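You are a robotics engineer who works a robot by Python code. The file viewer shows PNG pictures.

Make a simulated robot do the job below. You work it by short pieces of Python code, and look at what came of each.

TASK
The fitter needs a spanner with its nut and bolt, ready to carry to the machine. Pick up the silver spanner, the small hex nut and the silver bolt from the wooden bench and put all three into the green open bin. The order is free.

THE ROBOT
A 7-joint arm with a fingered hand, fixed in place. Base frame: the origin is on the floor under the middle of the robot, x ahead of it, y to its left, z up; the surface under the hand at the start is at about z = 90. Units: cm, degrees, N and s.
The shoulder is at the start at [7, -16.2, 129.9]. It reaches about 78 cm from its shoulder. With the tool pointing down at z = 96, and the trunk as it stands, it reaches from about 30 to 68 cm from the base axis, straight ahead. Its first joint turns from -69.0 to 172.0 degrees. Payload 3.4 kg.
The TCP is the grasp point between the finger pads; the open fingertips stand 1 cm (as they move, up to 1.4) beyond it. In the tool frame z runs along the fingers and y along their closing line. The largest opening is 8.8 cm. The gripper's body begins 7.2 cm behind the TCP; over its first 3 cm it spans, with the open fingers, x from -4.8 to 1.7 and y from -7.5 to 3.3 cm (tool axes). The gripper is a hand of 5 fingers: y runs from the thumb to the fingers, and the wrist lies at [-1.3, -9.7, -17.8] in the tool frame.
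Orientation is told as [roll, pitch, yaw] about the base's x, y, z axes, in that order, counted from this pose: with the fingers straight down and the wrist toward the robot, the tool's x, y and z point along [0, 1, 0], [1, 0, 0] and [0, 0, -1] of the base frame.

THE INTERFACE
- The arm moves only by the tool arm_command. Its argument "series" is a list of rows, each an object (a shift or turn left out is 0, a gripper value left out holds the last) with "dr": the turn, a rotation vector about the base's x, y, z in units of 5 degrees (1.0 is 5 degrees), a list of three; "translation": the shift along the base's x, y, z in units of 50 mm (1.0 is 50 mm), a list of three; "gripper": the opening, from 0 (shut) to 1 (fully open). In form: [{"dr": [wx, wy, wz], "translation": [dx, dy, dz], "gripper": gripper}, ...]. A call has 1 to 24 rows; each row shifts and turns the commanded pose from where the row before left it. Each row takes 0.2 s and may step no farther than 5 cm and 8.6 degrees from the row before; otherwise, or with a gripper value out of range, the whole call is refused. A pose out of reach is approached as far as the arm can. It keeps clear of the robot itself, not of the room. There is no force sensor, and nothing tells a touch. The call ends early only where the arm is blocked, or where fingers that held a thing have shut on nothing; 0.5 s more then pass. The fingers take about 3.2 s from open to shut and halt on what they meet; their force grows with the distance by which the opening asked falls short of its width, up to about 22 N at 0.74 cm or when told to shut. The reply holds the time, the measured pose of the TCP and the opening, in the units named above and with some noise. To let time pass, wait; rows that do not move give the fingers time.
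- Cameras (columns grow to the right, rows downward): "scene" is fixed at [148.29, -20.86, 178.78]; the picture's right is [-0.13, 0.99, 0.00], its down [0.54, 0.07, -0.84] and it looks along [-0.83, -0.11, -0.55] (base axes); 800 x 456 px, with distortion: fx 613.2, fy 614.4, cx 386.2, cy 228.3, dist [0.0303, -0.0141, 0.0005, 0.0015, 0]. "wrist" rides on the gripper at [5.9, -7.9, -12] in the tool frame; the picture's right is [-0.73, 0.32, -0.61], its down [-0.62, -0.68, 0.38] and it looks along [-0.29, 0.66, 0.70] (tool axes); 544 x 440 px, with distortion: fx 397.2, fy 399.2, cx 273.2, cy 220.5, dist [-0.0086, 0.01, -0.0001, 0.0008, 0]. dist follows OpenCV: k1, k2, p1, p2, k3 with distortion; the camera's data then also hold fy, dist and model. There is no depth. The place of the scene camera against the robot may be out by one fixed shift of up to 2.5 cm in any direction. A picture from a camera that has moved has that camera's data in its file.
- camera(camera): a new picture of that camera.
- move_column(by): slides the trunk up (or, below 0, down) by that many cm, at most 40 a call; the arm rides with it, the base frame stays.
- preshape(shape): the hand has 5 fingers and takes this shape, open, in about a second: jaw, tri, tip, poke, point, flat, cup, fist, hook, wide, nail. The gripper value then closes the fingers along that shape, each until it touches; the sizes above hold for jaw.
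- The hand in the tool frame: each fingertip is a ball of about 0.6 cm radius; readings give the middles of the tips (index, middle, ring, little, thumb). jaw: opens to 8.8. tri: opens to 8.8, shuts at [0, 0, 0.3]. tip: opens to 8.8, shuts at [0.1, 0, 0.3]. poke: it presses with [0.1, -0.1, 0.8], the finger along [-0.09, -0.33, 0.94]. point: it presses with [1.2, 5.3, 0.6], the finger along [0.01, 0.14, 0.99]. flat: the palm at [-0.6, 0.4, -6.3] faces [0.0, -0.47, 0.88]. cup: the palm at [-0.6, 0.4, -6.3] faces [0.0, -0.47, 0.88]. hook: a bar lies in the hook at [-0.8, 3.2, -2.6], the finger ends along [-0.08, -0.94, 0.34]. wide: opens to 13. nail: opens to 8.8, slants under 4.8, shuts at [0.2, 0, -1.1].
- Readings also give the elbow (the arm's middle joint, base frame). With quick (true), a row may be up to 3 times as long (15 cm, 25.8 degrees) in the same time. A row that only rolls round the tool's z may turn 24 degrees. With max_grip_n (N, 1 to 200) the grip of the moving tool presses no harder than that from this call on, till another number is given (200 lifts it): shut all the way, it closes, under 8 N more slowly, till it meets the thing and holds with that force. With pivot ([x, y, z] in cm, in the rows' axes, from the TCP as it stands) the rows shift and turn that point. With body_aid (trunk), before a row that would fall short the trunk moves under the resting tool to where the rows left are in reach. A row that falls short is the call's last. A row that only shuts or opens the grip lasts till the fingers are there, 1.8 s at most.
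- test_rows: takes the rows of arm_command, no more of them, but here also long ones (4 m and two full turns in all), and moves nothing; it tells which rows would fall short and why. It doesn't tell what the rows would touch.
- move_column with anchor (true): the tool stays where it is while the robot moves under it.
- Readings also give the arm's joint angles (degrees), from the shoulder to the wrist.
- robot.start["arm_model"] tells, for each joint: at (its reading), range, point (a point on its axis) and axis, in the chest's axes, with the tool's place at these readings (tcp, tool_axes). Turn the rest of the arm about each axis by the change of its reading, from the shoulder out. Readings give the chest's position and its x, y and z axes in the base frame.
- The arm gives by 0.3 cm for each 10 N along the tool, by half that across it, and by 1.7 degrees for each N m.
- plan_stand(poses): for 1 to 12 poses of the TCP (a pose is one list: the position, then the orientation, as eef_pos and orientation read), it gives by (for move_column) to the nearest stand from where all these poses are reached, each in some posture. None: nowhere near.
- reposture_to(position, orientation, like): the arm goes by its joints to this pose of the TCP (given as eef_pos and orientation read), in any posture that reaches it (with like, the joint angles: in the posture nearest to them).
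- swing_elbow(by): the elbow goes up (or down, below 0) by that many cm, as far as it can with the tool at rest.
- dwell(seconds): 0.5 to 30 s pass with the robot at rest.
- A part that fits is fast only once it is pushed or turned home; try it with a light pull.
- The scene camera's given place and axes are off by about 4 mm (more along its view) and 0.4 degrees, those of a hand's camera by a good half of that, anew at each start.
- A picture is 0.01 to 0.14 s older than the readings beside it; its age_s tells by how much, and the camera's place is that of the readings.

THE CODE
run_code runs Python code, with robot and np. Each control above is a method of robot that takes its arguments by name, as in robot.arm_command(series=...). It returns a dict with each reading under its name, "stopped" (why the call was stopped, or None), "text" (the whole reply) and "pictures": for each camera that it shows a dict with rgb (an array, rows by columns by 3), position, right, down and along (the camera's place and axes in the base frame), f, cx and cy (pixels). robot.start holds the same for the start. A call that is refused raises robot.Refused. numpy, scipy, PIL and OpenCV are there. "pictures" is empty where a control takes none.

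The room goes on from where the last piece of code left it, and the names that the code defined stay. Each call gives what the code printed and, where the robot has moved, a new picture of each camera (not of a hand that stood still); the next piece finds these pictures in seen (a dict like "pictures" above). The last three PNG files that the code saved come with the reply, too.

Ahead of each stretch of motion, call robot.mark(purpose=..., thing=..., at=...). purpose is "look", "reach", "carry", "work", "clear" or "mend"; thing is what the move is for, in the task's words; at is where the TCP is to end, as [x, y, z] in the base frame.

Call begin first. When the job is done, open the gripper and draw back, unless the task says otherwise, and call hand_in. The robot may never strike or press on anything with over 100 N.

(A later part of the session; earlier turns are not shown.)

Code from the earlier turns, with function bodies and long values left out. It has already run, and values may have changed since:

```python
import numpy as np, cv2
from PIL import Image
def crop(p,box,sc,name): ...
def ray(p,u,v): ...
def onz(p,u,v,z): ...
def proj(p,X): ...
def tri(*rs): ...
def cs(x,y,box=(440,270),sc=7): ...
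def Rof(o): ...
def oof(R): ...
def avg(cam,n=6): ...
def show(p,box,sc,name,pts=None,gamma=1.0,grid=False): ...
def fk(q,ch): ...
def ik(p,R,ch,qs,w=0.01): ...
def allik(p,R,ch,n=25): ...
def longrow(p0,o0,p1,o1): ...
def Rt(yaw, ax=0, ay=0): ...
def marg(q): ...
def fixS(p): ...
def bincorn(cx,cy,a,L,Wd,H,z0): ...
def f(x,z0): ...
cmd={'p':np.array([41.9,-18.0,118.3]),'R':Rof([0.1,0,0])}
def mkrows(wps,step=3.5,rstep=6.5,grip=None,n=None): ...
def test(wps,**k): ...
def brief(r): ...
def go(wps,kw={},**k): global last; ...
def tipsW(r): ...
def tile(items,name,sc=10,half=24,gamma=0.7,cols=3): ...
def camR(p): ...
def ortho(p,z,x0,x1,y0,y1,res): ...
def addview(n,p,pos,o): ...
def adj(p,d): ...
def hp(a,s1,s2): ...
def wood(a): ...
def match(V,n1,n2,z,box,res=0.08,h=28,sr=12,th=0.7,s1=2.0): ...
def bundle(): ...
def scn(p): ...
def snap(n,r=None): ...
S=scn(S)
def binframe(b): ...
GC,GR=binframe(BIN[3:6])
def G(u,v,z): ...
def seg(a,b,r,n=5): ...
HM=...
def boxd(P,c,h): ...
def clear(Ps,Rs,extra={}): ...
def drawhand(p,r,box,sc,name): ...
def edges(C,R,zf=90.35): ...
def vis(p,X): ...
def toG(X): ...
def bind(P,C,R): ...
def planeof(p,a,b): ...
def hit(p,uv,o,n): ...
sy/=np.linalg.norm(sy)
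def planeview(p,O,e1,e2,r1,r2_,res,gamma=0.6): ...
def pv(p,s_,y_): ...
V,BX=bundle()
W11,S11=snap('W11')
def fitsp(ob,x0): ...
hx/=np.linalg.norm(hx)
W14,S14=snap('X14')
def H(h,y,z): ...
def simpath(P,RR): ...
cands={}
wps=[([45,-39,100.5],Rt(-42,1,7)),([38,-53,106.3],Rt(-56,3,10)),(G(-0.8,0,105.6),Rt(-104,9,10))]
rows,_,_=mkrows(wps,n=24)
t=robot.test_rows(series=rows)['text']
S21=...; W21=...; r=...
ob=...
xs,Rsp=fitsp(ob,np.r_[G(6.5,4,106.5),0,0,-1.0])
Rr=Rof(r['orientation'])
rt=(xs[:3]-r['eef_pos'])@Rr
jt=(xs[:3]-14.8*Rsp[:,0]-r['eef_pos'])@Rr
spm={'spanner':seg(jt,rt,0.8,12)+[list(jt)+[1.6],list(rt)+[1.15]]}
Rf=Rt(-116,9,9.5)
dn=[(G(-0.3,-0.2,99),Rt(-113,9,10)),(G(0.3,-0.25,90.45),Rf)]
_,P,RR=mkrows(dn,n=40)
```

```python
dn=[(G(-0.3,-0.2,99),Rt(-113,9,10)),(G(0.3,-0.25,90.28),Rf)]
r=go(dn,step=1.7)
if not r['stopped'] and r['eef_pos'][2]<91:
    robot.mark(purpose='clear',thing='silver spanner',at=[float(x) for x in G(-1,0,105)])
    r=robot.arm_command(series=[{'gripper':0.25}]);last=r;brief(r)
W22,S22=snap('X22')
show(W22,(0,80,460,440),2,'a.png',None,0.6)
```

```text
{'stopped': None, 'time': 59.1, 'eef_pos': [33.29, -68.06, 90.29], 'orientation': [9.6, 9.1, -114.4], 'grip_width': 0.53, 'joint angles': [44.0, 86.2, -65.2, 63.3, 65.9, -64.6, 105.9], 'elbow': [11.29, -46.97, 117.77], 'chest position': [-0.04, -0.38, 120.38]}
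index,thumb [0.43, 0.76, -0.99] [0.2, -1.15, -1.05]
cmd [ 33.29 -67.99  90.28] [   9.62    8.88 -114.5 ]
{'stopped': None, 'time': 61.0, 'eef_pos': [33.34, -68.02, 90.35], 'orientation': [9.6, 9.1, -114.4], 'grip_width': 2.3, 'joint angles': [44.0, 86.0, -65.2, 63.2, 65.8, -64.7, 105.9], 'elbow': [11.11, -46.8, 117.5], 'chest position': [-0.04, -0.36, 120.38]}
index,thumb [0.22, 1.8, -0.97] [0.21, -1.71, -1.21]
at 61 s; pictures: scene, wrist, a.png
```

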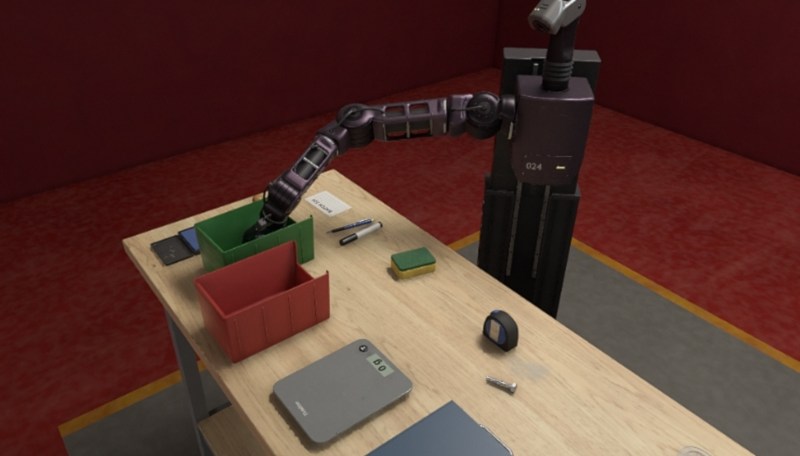

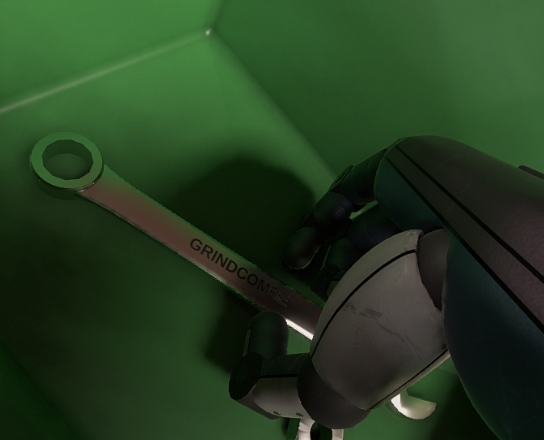

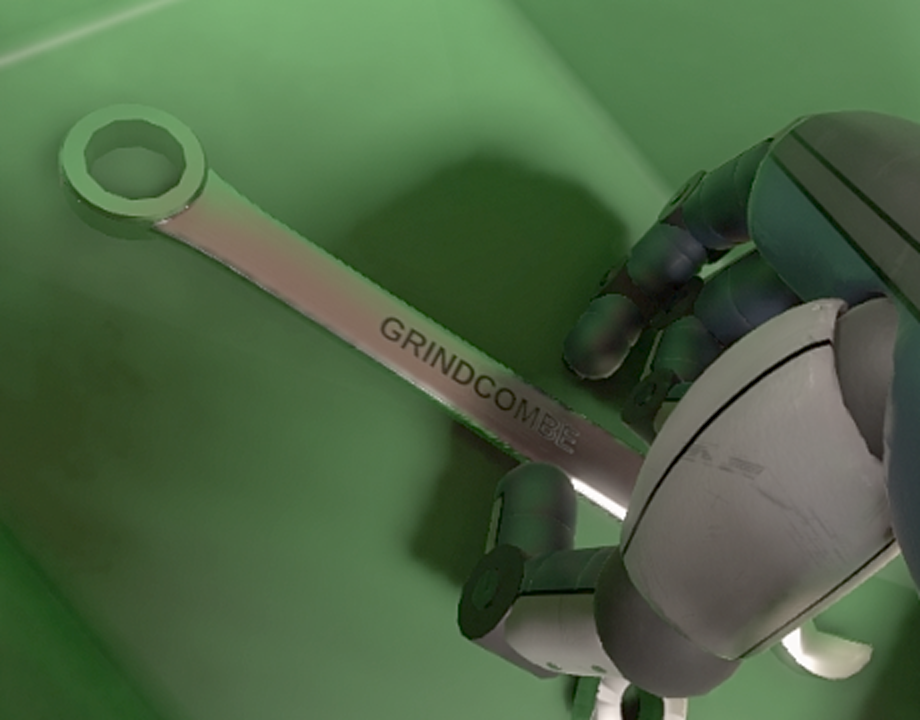

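```python
up=[(G(0,-0.1,97),Rt(-114,9,9)),(G(-1.2,0.6,105),Rt(-98,7,8))]
_,P,RR=mkrows(up,n=30);print(clear(P,RR))
rows,_,_=mkrows(up,step=3.2);t=robot.test_rows(series=rows)['text'];print(t)
if t.startswith('every row'):
    r=go(up,step=3.2)
    W23,S23=snap('X23')
    bd=np.array([np.cos(np.radians(65.5)),np.sin(np.radians(65.5)),0]);by_=np.cross(bd,[0,0,1]);BC=np.array([65.4,-9.8,90.7])
    Image.fromarray(np.vstack([planeview(p_,BC,bd,by_,(-5,4),(-1.5,1.5),0.01) for p_ in (V['W10'],W11,W14,S23)])).save('a.png')
    Rbo=Rt(-24.5);tb=BC-Rbo@[0.2,0,0]
    wps=[([39,-52,106.5],Rt(-58,3,5)),([55,-25,105.5],Rt(-32,0,1)),([64,-12,101],Rt(-25)),([tb[0],tb[1],93],Rbo)]
    _,P,RR=mkrows(wps,n=80);print(clear(P,RR))
    def tapeclear(P,RR):
        m=np.array(sum(HM.values(),[]));return min((boxd((p+m[:,:3]@R.T-[52.6,-10.2,93.4])@np.array([hx,sy,[0,0,1]]).T,0,[3.7,2.1,3.5])-m[:,3]).min() for p,R in zip(P,RR))
    print('tape',tapeclear(P,RR))
    test(wps,step=4.3,rstep=7.5);test(wps+[([tb[0],tb[1],89.4],Rbo)],n=24)
```

```text
{'index': (1.5, 0), 'thumb': (3.0, 18), 'knuck': (1.3, 4), 'palm': (1.7, 4), 'flange': (1.4, 0), 'cam': (0.9, 0)}
every row is in reach
fingertips at the last pose, as now bent (base frame): [[32.6, -68.3, 105.9], [31.5, -66.4, 109.0], [30.1, -65.9, 109.5], [29.1, -65.8, 109.9], [33.0, -64.7, 106.5]]
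{'stopped': None, 'time': 62.6, 'eef_pos': [32.76, -66.2, 104.99], 'orientation': [8.2, 6.8, -97.1], 'grip_width': 2.3, 'joint angles': [52.5, 98.6, -52.9, 78.5, 66.2, -78.7, 84.7], 'elbow': [6.28, -46.87, 122.92], 'chest position': [-0.07, -0.35, 120.38]}
index,thumb [0.22, 1.8, -0.97] [0.21, -1.71, -1.21]
cmd [ 32.76 -66.35 105.  ] [  8.06   6.93 -97.02]
{'index': (3.7, 11), 'thumb': (3.6, 7), 'knuck': (5.9, 12), 'palm': (8.9, 0), 'flange': (13.2, 0), 'cam': (15.1, 0)}
tape 4.313599904082757
20 rows: would fall short: row 16, 17, 18, 19, 20 (row 16: joint 1, 2 at its end (1 is at the shoulder); short by 2.0 cm and 1.0 degrees; another posture of the arm reaches the last pose; with body_aid the robot looks for a place from which the rows are in reach)
fingertips at the last pose, as now bent (base frame): [[67.1, -10.6, 94.1], [64.8, -10.5, 97.1], [63.9, -11.7, 97.8], [63.4, -12.4, 98.3], [63.8, -9.1, 94.3]]
24 rows: would fall short: row 18, 19, 20, 21, 22, 23, 24 (row 18: joint 1, 2 at its end (1 is at the shoulder); short by 0.7 cm and 0.0 degrees; another posture of the arm reaches the last pose; with body_aid the robot looks for a place from which the rows are in reach)
fingertips at the last pose, as now bent (base frame): [[67.1, -10.5, 90.5], [64.8, -10.5, 93.5], [63.9, -11.6, 94.2], [63.5, -12.4, 94.7], [63.8, -9.0, 90.7]]
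at 63 s; pictures: scene, wrist, a.png
```

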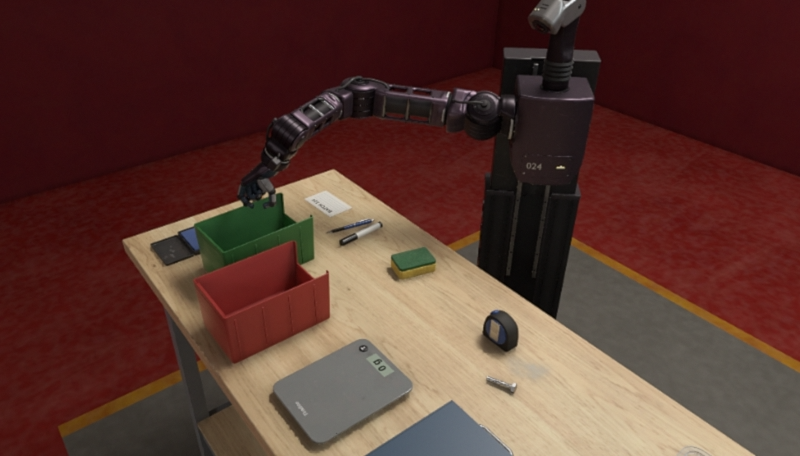

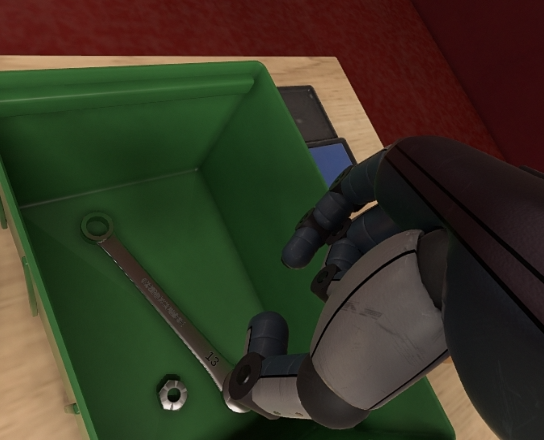

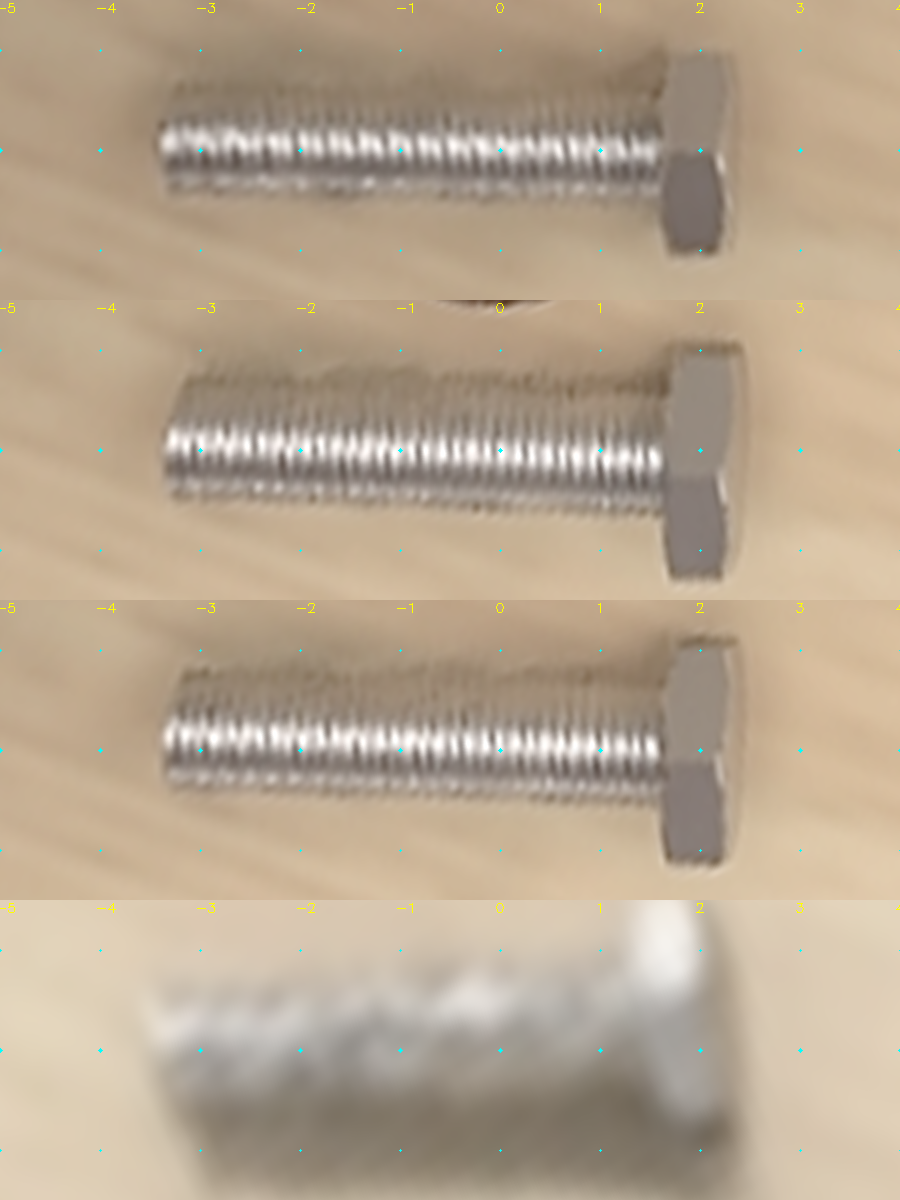

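```python
BC=BC-0.07*by_;tb=BC-Rbo@[0.2,0,0]
good=[]
for i,(p1,R1,p2,R2) in enumerate([
 ([38,-52,105.5],Rt(-58,3,8),[51,-25,104],Rt(-38,0,5)),
 ([38,-52,105.5],Rt(-70,3,8),[52,-26,103],Rt(-42,0,5)),
 ([38,-53,105],Rt(-65,3,8),[49,-33,100],Rt(-42,0,4)),
 ([38,-53,105],Rt(-72,3,8),[50,-34,99],Rt(-48,0,3)),
 ([38,-52,106],Rt(-45,5,5),[50,-24,106],Rt(-35,0,6)),
 ([39,-53,105],Rt(-75,5,8),[52,-33,101],Rt(-50,2,5))]):
    wps=[(p1,R1),(p2,R2),([63.5,-13.5,97.5],Rt(-27)),([tb[0],tb[1],92],Rbo)]
    _,P,RR=mkrows(wps,n=80);c=min(v[0] for v in clear(P,RR).values());tc=tapeclear(P,RR)
    rows,_,_=mkrows(wps,step=4.2,rstep=7.5);t=robot.test_rows(series=rows)['text']
    print(i,len(rows),c,round(tc,1),t.split('\n')[0][:130]);cands[i]=wps
```

```text
0 20 3.0 3.7 would fall short: row 17, 18, 19, 20 (row 17: joint 1, 2 at its end (1 is at the shoulder); short by 4.0 cm and 3.0 degrees; anoth
1 18 3.0 3.7 would fall short: row 15, 16, 17, 18 (row 15: joint 1, 2 at its end (1 is at the shoulder); short by 4.2 cm and 4.0 degrees; anoth
2 19 2.6 3.7 every row is in reach
3 18 2.6 3.7 would fall short: row 14, 15, 16, 17, 18 (row 14: joint 1, 2 at its end (1 is at the shoulder); short by 2.4 cm and 2.0 degrees; a
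4 22 3.3 3.7 would fall short: row 19, 20, 21, 22 (row 19: joint 1, 2 at its end (1 is at the shoulder); short by 4.0 cm and 2.0 degrees; anoth
5 18 2.5 3.7 would fall short: row 14, 15, 16, 17, 18 (row 14: joint 1, 2 at its end (1 is at the shoulder); short by 1.9 cm and 2.0 degrees; a
at 63 s; pictures: scene, wrist
```

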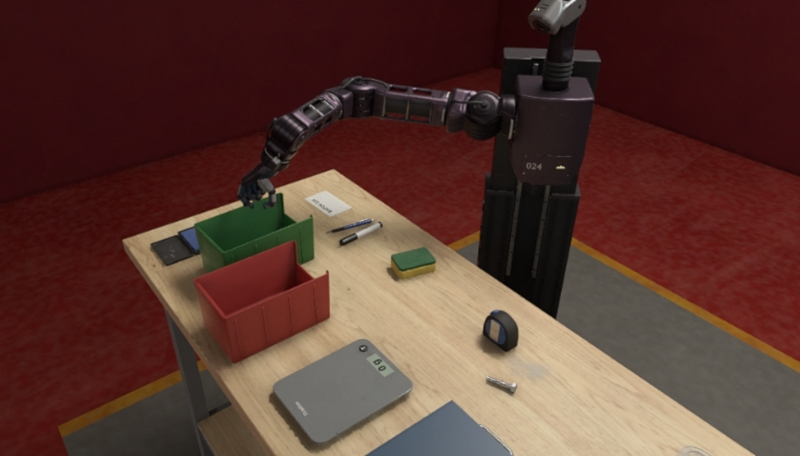

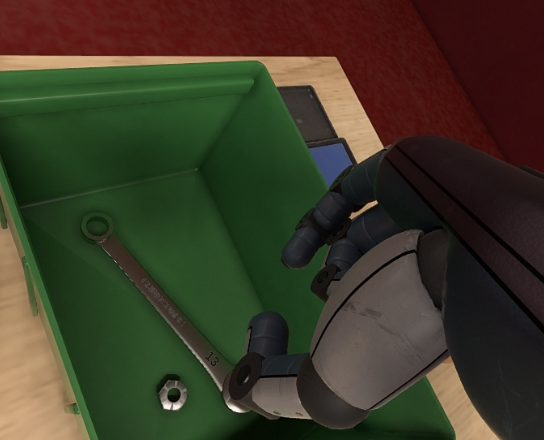

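```python
def bw(y1,ay1,x1=38,yy=-53): return [([x1,yy,105],Rt(y1,3,ay1)),([49,-33,100],Rt(-42,0,ay1/2)),([63.5,-13.5,97.5],Rt(-27)),([tb[0],tb[1],92],Rbo)]
for ay1 in (4,8,12,16):
    for n in (19,22):
        print(ay1,n,[int(robot.test_rows(series=mkrows(bw(y1,ay1),step=4.2,rstep=7.5,n=n)[0])['text'].startswith('every')) for y1 in (-50,-55,-60,-63,-65,-67,-70,-75,-80)])
```

```text
4 19 [1, 1, 0, 0, 0, 0, 0, 0, 0]
4 22 [1, 1, 0, 0, 0, 0, 0, 0, 0]
8 19 [1, 1, 1, 1, 1, 0, 0, 0, 0]
8 22 [1, 1, 1, 1, 1, 0, 0, 0, 0]
12 19 [1, 1, 1, 1, 1, 1, 1, 0, 0]
12 22 [1, 1, 1, 1, 1, 1, 1, 0, 0]
16 19 [1, 1, 1, 1, 1, 1, 1, 1, 1]
16 22 [1, 1, 1, 1, 1, 1, 1, 1, 1]
at 63 s; pictures: scene, wrist
```

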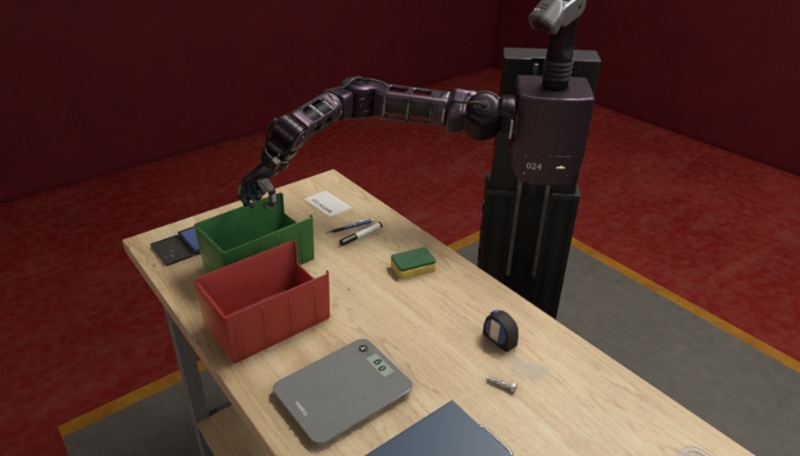

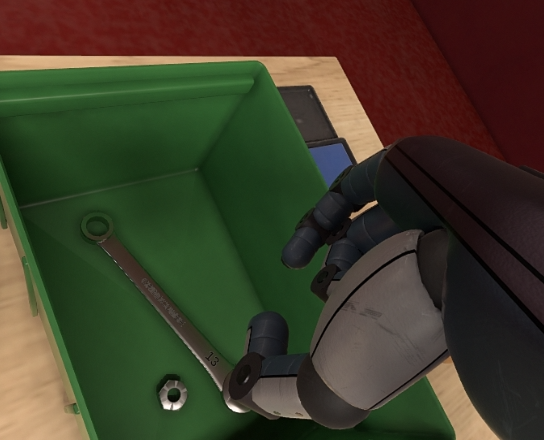

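```python
wps=bw(-58,12)
_,P,RR=mkrows(wps,n=80);print(clear(P,RR),tapeclear(P,RR))
rows,_,_=mkrows(wps,step=4.2,rstep=7.5,n=21);t=robot.test_rows(series=rows+[{'translation':[0,0,-0.55]}])['text'];print(t)
if t.startswith('every row'):
    robot.mark(purpose='reach',thing='silver bolt',at=[float(tb[0]),float(tb[1]),89.6])
    r=go(wps,step=4.2,rstep=7.5,n=21)
    W24,S24=snap('X24');tw=tipsW(r)[[0,4]];print((tw-BC)@np.array([bd,by_,[0,0,1]]).T)
    Image.fromarray(np.vstack([planeview(p_,BC,bd,by_,(-5,4),(-2,2),0.01) for p_ in (W24,V['W10'])])).save('a.png')
```

```text
{'index': (2.6, 13), 'thumb': (2.8, 10), 'knuck': (4.5, 15), 'palm': (7.9, 20), 'flange': (12.5, 15), 'cam': (15.1, 0)} 3.708675133732934
every row is in reach
fingertips at the last pose, as now bent (base frame): [[67.0, -10.5, 90.4], [64.7, -10.5, 93.4], [63.9, -11.6, 94.1], [63.4, -12.4, 94.6], [63.7, -9.0, 90.6]]
{'stopped': None, 'time': 67.4, 'eef_pos': [65.47, -10.05, 92.02], 'orientation': [0.1, 0.0, -24.5], 'grip_width': 2.3, 'joint angles': [88.7, 18.2, -110.9, 66.9, 57.5, -63.3, 88.5], 'elbow': [37.16, -23.5, 118.65], 'chest position': [0.18, -0.17, 120.3]}
index,thumb [0.22, 1.8, -0.97] [0.21, -1.71, -1.21]
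cmd [65.25 -9.95 92.  ] [  0.    0.  -24.5]
[[ 0.02  2.04  2.29]
 [ 0.01 -1.47  2.53]]
at 67 s; pictures: scene, wrist, a.png
```

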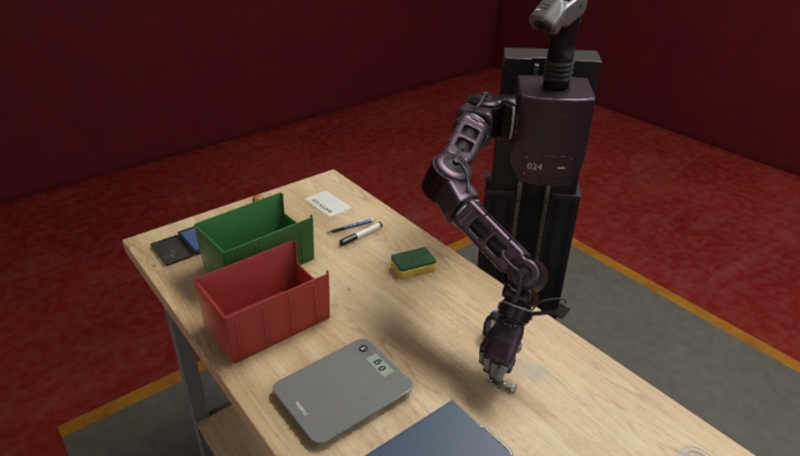

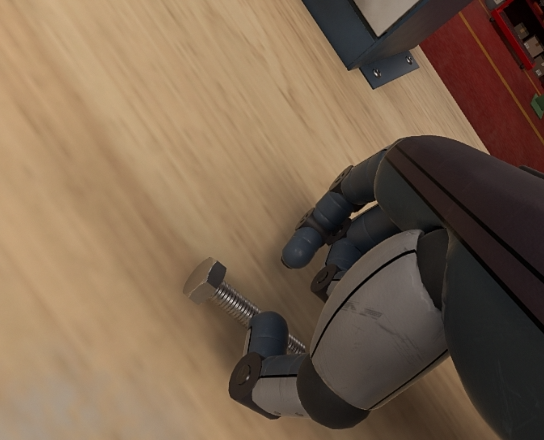

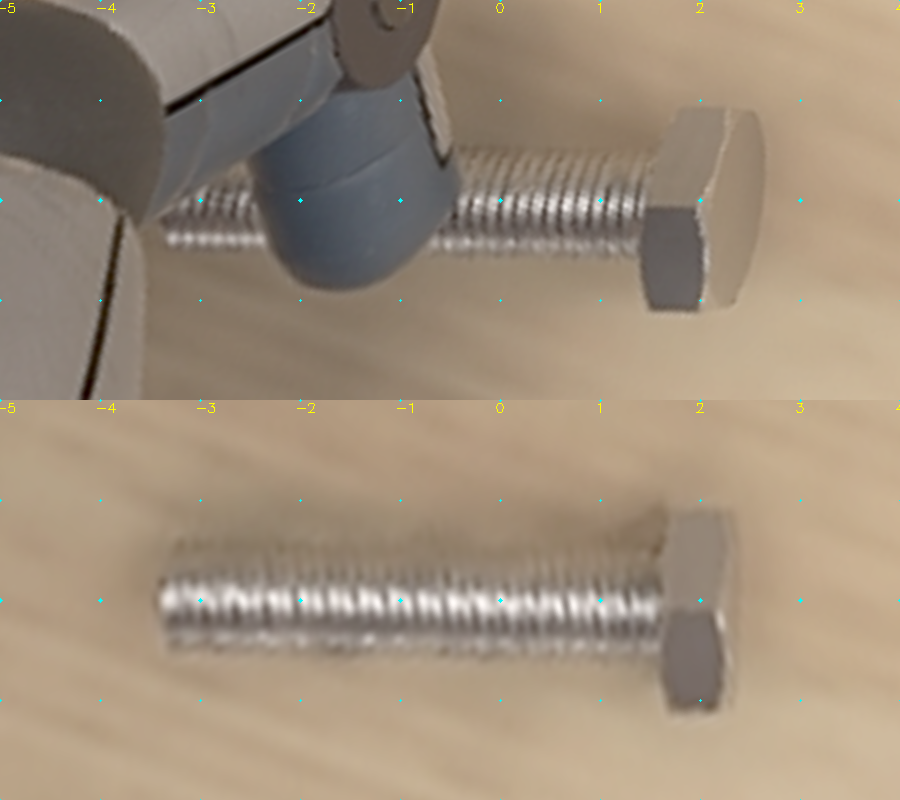

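```python
p=cmd['p']-0.15*by_;p[2]=89.55
r=go([(p,Rbo)],n=4);print((tipsW(r)[[0,4]]-BC)@np.array([bd,by_,[0,0,1]]).T)
if r['eef_pos'][2]<89.88:
    r=robot.arm_command(series=[{'gripper':0.0}],max_grip_n=5);last=r;brief(r)
W25,S25=snap('X25')
show(W25,(180,200,340,370),6,'b.png',None,0.6)
```

```text
{'stopped': None, 'time': 69.0, 'eef_pos': [65.28, -9.98, 89.65], 'orientation': [0.2, 0.0, -24.5], 'grip_width': 2.3, 'joint angles': [85.6, 17.4, -111.2, 64.8, 55.2, -61.4, 89.7], 'elbow': [36.83, -22.62, 116.81], 'chest position': [0.17, -0.17, 120.3]}
index,thumb [0.11, 1.75, -1.03] [0.21, -1.71, -1.21]
cmd [65.12 -9.89 89.55] [  0.    0.  -24.5]
[[-0.11  1.79 -0.02]
 [-0.01 -1.67  0.16]]
{'stopped': None, 'time': 70.7, 'eef_pos': [65.08, -9.94, 89.4], 'orientation': [0.2, 0.0, -24.5], 'grip_width': 0.32, 'joint angles': [85.7, 17.5, -111.2, 65.2, 55.1, -61.6, 89.9], 'elbow': [36.78, -22.89, 117.07], 'chest position': [0.18, -0.17, 120.3]}
index,thumb [0.38, 0.36, -1.03] [0.23, -1.39, -1.13]
at 71 s; pictures: scene, wrist, b.png
```

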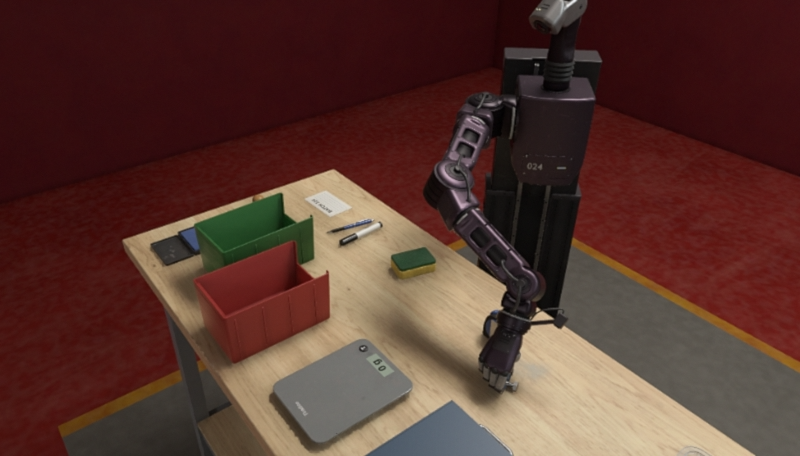

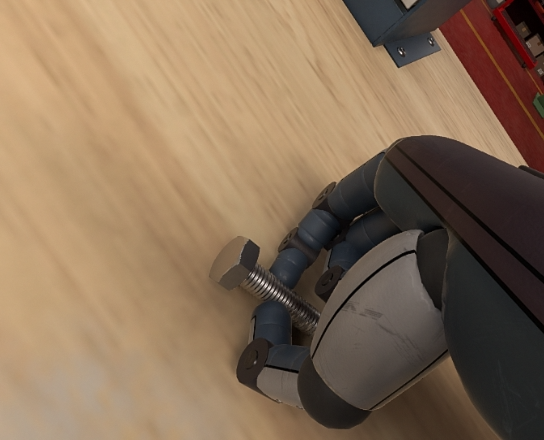

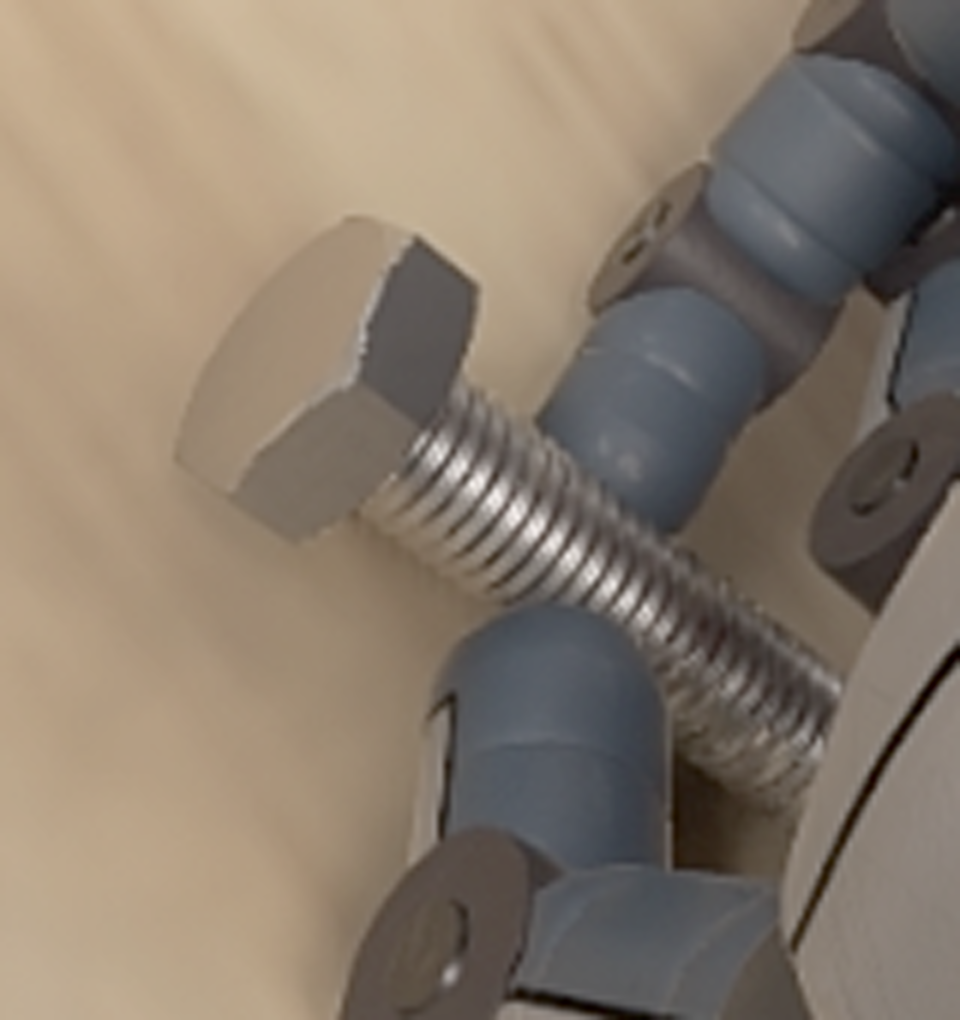

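```python
robot.mark(purpose='carry',thing='silver bolt',at=[float(x) for x in G(5,-2.5,90.6)])
r=go([(cmd['p']+[0,0,3.4],Rbo)],n=5)
W26,S26=snap('X26')
show(W26,(180,200,340,370),6,'b.png',None,0.6)
show(S26,(460,320,540,410),9,'c.png',None,0.7)
print('in bin: ring',toG(onz(W23,98,226,91.25)),'13',toG(onz(W23,212,359,90.85)),'nut',toG(onz(W23,174,395,91.15)))
```

```text
{'stopped': None, 'time': 72.1, 'eef_pos': [65.15, -9.91, 93.01], 'orientation': [0.1, 0.0, -24.5], 'grip_width': 0.32, 'joint angles': [89.1, 19.2, -109.3, 68.9, 56.8, -65.2, 88.5], 'elbow': [36.69, -23.52, 118.86], 'chest position': [0.2, -0.18, 120.29]}
index,thumb [0.38, 0.36, -1.03] [0.19, -1.34, -1.29]
cmd [65.12 -9.89 92.95] [  0.    0.  -24.5]
in bin: ring [ 8.15  2.5  91.25] 13 [-3.14 -1.25 90.85] nut [-3.95  2.03 91.15]
at 72 s; pictures: scene, wrist, b.png, c.png
```

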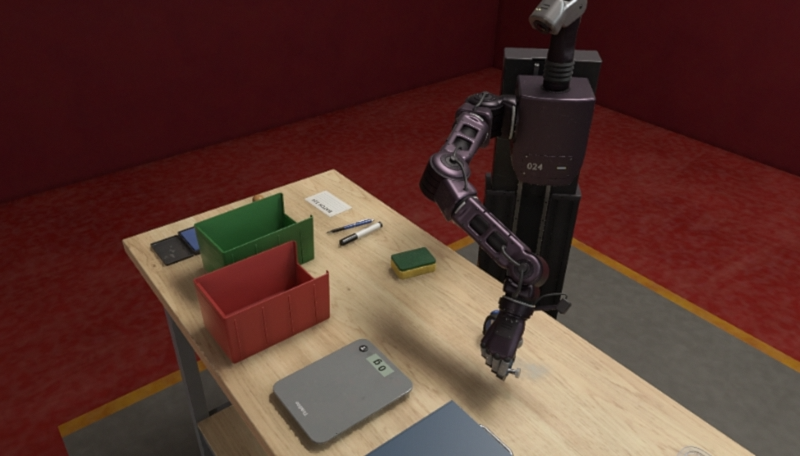

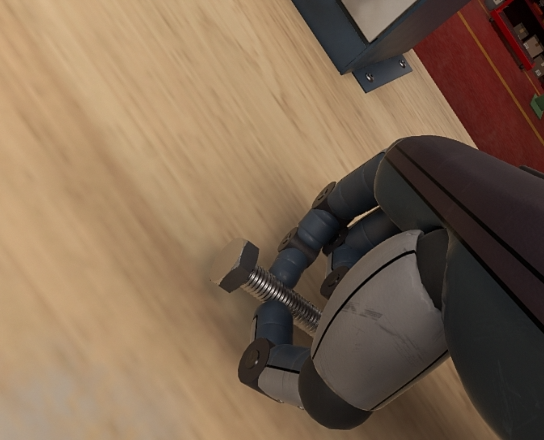

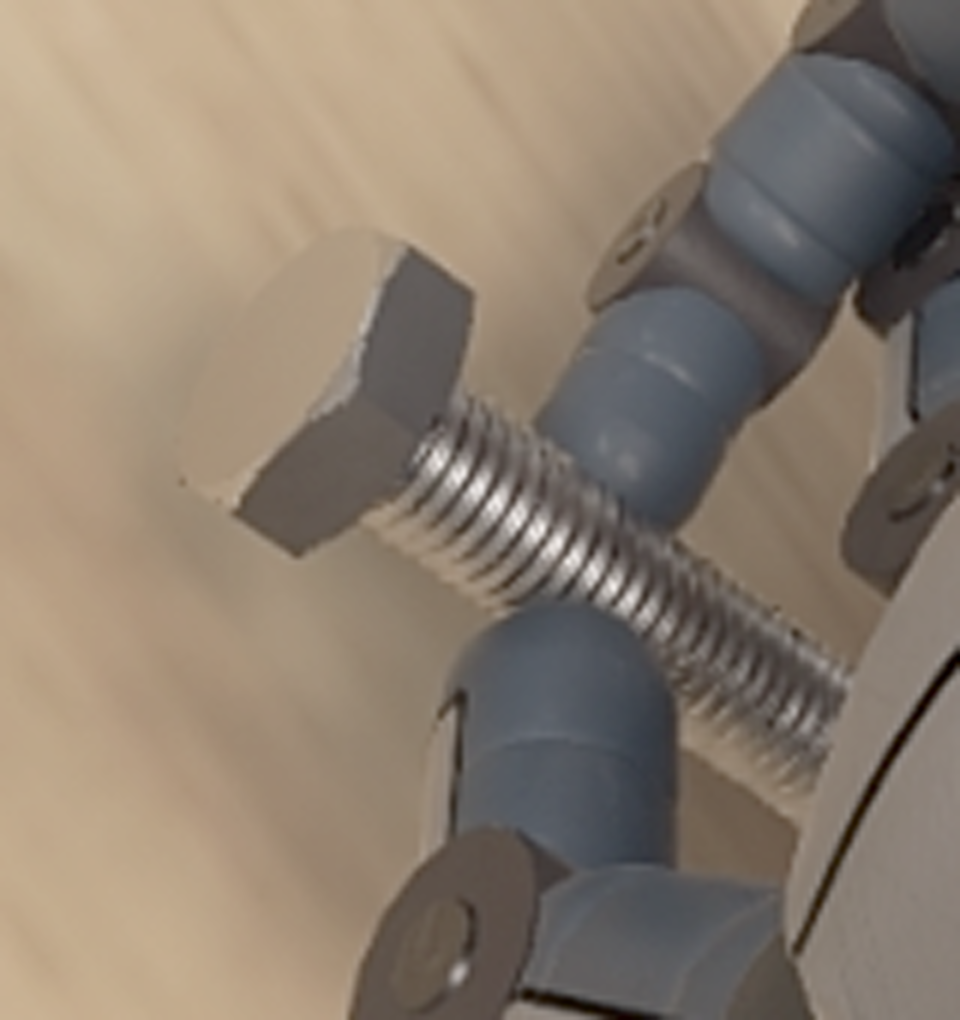

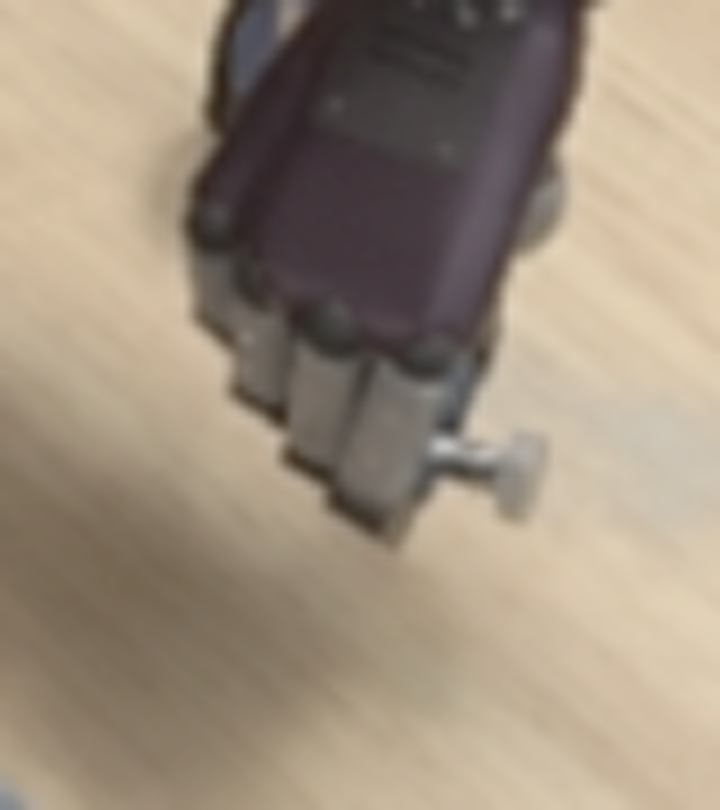

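```python
from scipy.optimize import differential_evolution
bm={'bolt':seg([-3.0,-0.4,-1.1],[2,-0.5,-1.4],0.55,6)+[[2.2,-0.5,-1.4,0.95]]}
things=np.array(seg(G(-6,-2.2,90.7),G(8.15,2.5,90.8),0.7,20)+[list(G(8.15,2.5,90.8))+[1.1],list(G(-5.9,-2.3,90.7))+[1.5],list(G(-3.95,2.03,90.8))+[0.95]])
allm=np.array(sum({**HM,**bm}.values(),[]))
def score(x,v=False):
    p=G(x[0],x[1],90.15);R=Rt(*x[2:]);X=p+allm[:,:3]@R.T
    a=(bind(X,GC,GR)-allm[:,3]).min()
    b=(np.linalg.norm(X[:,None]-things[None,:,:3],axis=2)-allm[:,3,None]-things[None,:,3]).min()
    if v: print(x,round(a,2),round(b,2))
    return -min(a,b+0.7)+0.01*abs(x[3])+0.015*abs(x[4])
for yb in ((-45,-10),(-80,-45),(-115,-80)):
    for vb in ((-4,0),(0,4)):
        o_=differential_evolution(score,[(-7,7),vb,yb,(-3,14),(-10,10)],seed=1,maxiter=60,polish=False);score(o_.x,True)
```

```text
[  5.3   -2.8  -30.3    0.34  -9.94] 0.78 0.08
[ -5.63   3.09 -23.37   2.35   0.  ] 0.96 0.25
[ -3.19  -1.33 -72.39  -0.04  -6.34] 0.34 -0.36
[ -1.45   2.97 -65.39   5.68   2.17] 0.92 0.21
[  1.53  -0.43 -80.13   0.     0.16] 0.54 -0.41
[ -5.88   1.46 -80.08   1.03   5.  ] 0.76 0.06
at 72 s; pictures: none, as the robot has not moved
```

```python
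Rq=Rt(-31,4,-8);pq=G(4.9,-2.35,90.15);score([4.9,-2.35,-31,4,-8],True);print(clear([pq],[Rq],bm))
wps=[([64,-13.5,99],Rt(-26)),([50,-35,102.5],Rt(-30,1,0)),([39,-53.5,105.8],Rt(-31,3,-2)),(G(3,-1.2,105),Rt(-31,4,-7)),(G(4.4,-1.9,98.5),Rq)]
_,P,RR=mkrows(wps,n=90);cl=clear(P,RR,bm);print(cl,tapeclear(P,RR))
rows,_,_=mkrows(wps,n=24);print(max(np.linalg.norm(x['translation']) for x in rows)*5)
t=robot.test_rows(series=rows)['text'];print(t)
t2=robot.test_rows(series=mkrows(wps+[(pq,Rq)],n=24)[0])['text'];print(t2)
if t.startswith('every row') and t2.startswith('every row') and min(v[0] for v in cl.values())>0.9:
    robot.mark(purpose='carry',thing='silver bolt',at=[float(x) for x in pq])
    r=go(wps,n=24)
    W27,S27=snap('X27')
```

```text
[4.9, -2.35, -31, 4, -8] 0.9 -0.38
{'index': (0.9, 0), 'thumb': (3.2, 0), 'knuck': (1.1, 0), 'palm': (1.1, 0), 'flange': (1.1, 0), 'cam': (1.2, 0), 'bolt': (1.2, 0)}
{'index': (1.4, 89), 'thumb': (3.4, 69), 'knuck': (1.6, 89), 'palm': (3.7, 89), 'flange': (7.3, 89), 'cam': (6.7, 89), 'bolt': (1.6, 87)} 4.010188314113053
4.178314442626258
every row is in reach
fingertips at the last pose, as now bent (base frame): [[35.9, -71.8, 99.5], [35.3, -72.1, 103.4], [34.4, -73.1, 104.2], [34.0, -73.9, 104.8], [34.4, -71.0, 99.8]]
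every row is in reach
fingertips at the last pose, as now bent (base frame): [[36.0, -72.5, 91.1], [35.4, -72.8, 95.1], [34.5, -73.8, 95.9], [34.0, -74.6, 96.4], [34.4, -71.7, 91.5]]
{'stopped': None, 'time': 78.0, 'eef_pos': [35.48, -72.08, 98.69], 'orientation': [-8.0, 3.8, -31.4], 'grip_width': 0.32, 'joint angles': [102.9, 87.3, -113.1, 46.4, 96.3, -49.1, -12.5], 'elbow': [11.31, -47.1, 120.12], 'chest position': [-0.06, -0.25, 120.2]}
index,thumb [0.38, 0.36, -1.03] [0.19, -1.34, -1.29]
cmd [ 35.19 -71.98  98.5 ] [ -8.02   3.96 -31.56]
at 78 s; pictures: scene, wrist
```

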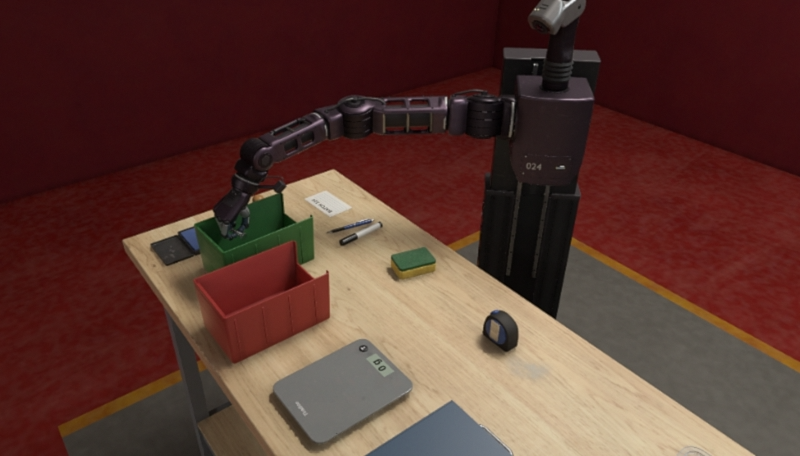

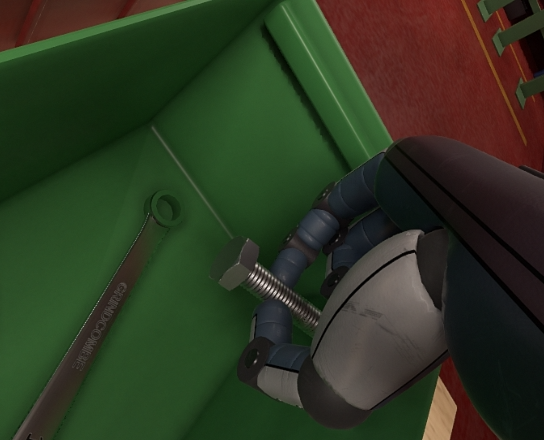

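```python
dn=[(G(4.65,-2.5,90.05),Rq)]
t=robot.test_rows(series=mkrows(dn,n=6)[0])['text'];print(t)
if t.startswith('every row'):
    r=go(dn,n=6);print(toG(r['eef_pos']))
    if not r['stopped']:
        robot.mark(purpose='clear',thing='silver bolt',at=[float(x) for x in G(-4,-1,113)])
        r=robot.arm_command(series=[{'gripper':0.27}]);last=r;brief(r)
    W28,S28=snap('X28')
    show(W28,(60,120,400,440),3,'a.png',None,0.6)
```

```text
every row is in reach
fingertips at the last pose, as now bent (base frame): [[35.7, -72.4, 91.0], [35.1, -72.7, 95.0], [34.3, -73.7, 95.8], [33.8, -74.5, 96.3], [34.2, -71.6, 91.4]]
{'stopped': None, 'time': 79.6, 'eef_pos': [34.98, -72.71, 90.14], 'orientation': [-7.9, 3.8, -31.4], 'grip_width': 0.37, 'joint angles': [76.4, 78.9, -114.9, 33.0, 130.7, -34.6, -28.8], 'elbow': [15.07, -46.04, 116.93], 'chest position': [-0.13, -0.31, 120.29]}
index,thumb [0.38, 0.36, -1.03] [0.19, -1.34, -1.29]
cmd [ 34.97 -72.59  90.05] [ -8.02   3.96 -31.56]
[ 4.74 -2.58 90.14]
{'stopped': None, 'time': 80.9, 'eef_pos': [35.09, -72.61, 90.08], 'orientation': [-8.0, 3.8, -31.4], 'grip_width': 3.42, 'joint angles': [76.4, 78.9, -114.9, 33.1, 130.7, -34.5, -28.7], 'elbow': [15.07, -46.04, 116.93], 'chest position': [-0.07, -0.46, 120.18]}
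index,thumb [0.13, 2.41, -1.18] [0.14, -1.86, -1.09]
at 81 s; pictures: scene, wrist, a.png
```

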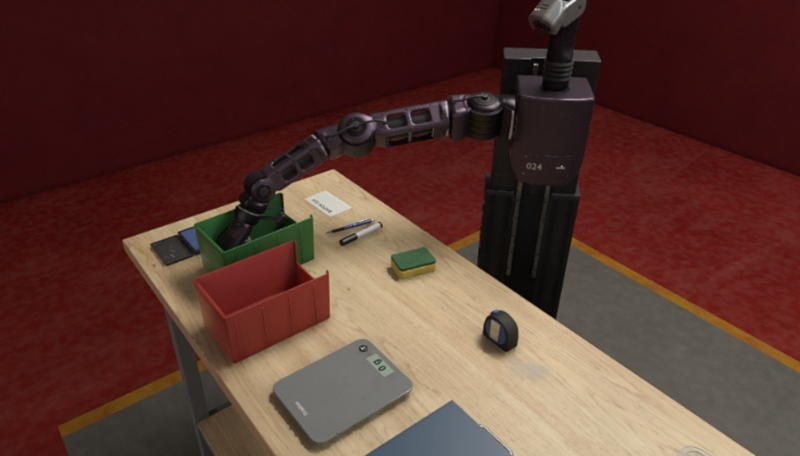

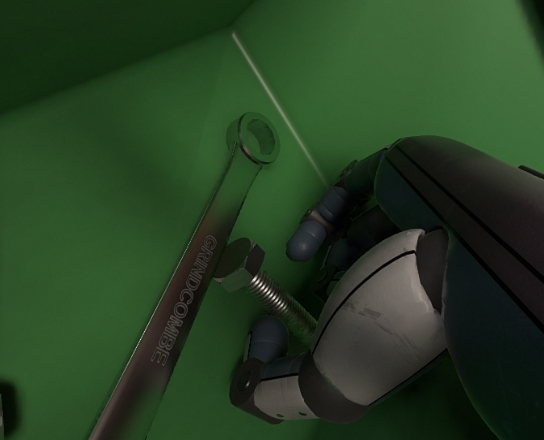

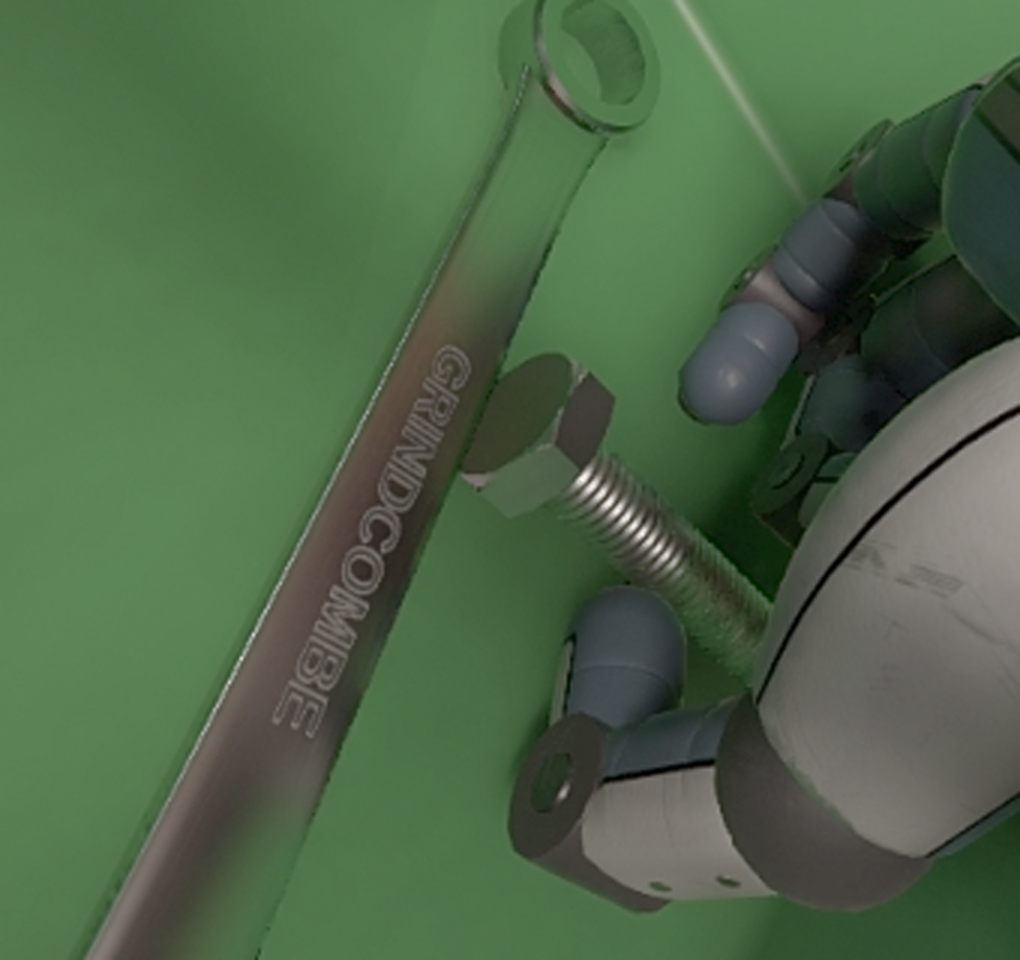

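```python
wps=[(G(4.3,-2.2,93),Rq),(G(2,-1.5,102),Rt(-32,3,-6)),(G(-7,-1,114),Rt(-35))]
_,P,RR=mkrows(wps,n=50);print(clear(P,RR))
rows,P,RR=mkrows(wps,step=2.6)
for row,p in zip(rows,P):
    if p[2]>104: row['gripper']=1.0
t=robot.test_rows(series=rows)['text'];print(t)
if t.startswith('every row'):
    robot.mark(purpose='clear',thing='silver bolt',at=[float(x) for x in P[-1]])
    r=robot.arm_command(series=rows+[{'gripper':1.0}],max_grip_n=200);last=r;brief(r);cmd['p']=P[-1];cmd['R']=RR[-1]
    W29,S29=snap('X29')
    show(W29,(0,130,330,440),3,'a.png',None,0.6)
    dd=np.abs(S29['rgb'].astype(int)-S['rgb'].astype(int)).max(2)
    Image.fromarray(np.clip(dd*4,0,255).astype(np.uint8)).resize((1600,912)).save('b.png')
```

```text
{'index': (1.2, 0), 'thumb': (3.1, 0), 'knuck': (1.0, 0), 'palm': (1.0, 0), 'flange': (1.0, 0), 'cam': (1.3, 1)}
every row is in reach
fingertips at the last pose, as now bent (base frame): [[29.2, -64.7, 115.2], [26.8, -64.0, 118.1], [25.7, -65.0, 118.7], [25.1, -65.7, 119.3], [25.9, -62.4, 115.2]]
{'stopped': None, 'time': 85.1, 'eef_pos': [27.35, -63.55, 114.06], 'orientation': [0.1, -0.2, -34.9], 'grip_width': 8.2, 'joint angles': [98.3, 109.8, -69.8, 86.1, 79.1, -80.9, 8.3], 'elbow': [-0.91, -46.07, 120.31], 'chest position': [-0.01, -0.37, 120.19]}
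index,thumb [-0.04, 4.52, 0.31] [-0.04, -5.04, 0.09]
at 90 s; pictures: scene, wrist, a.png, b.png
```

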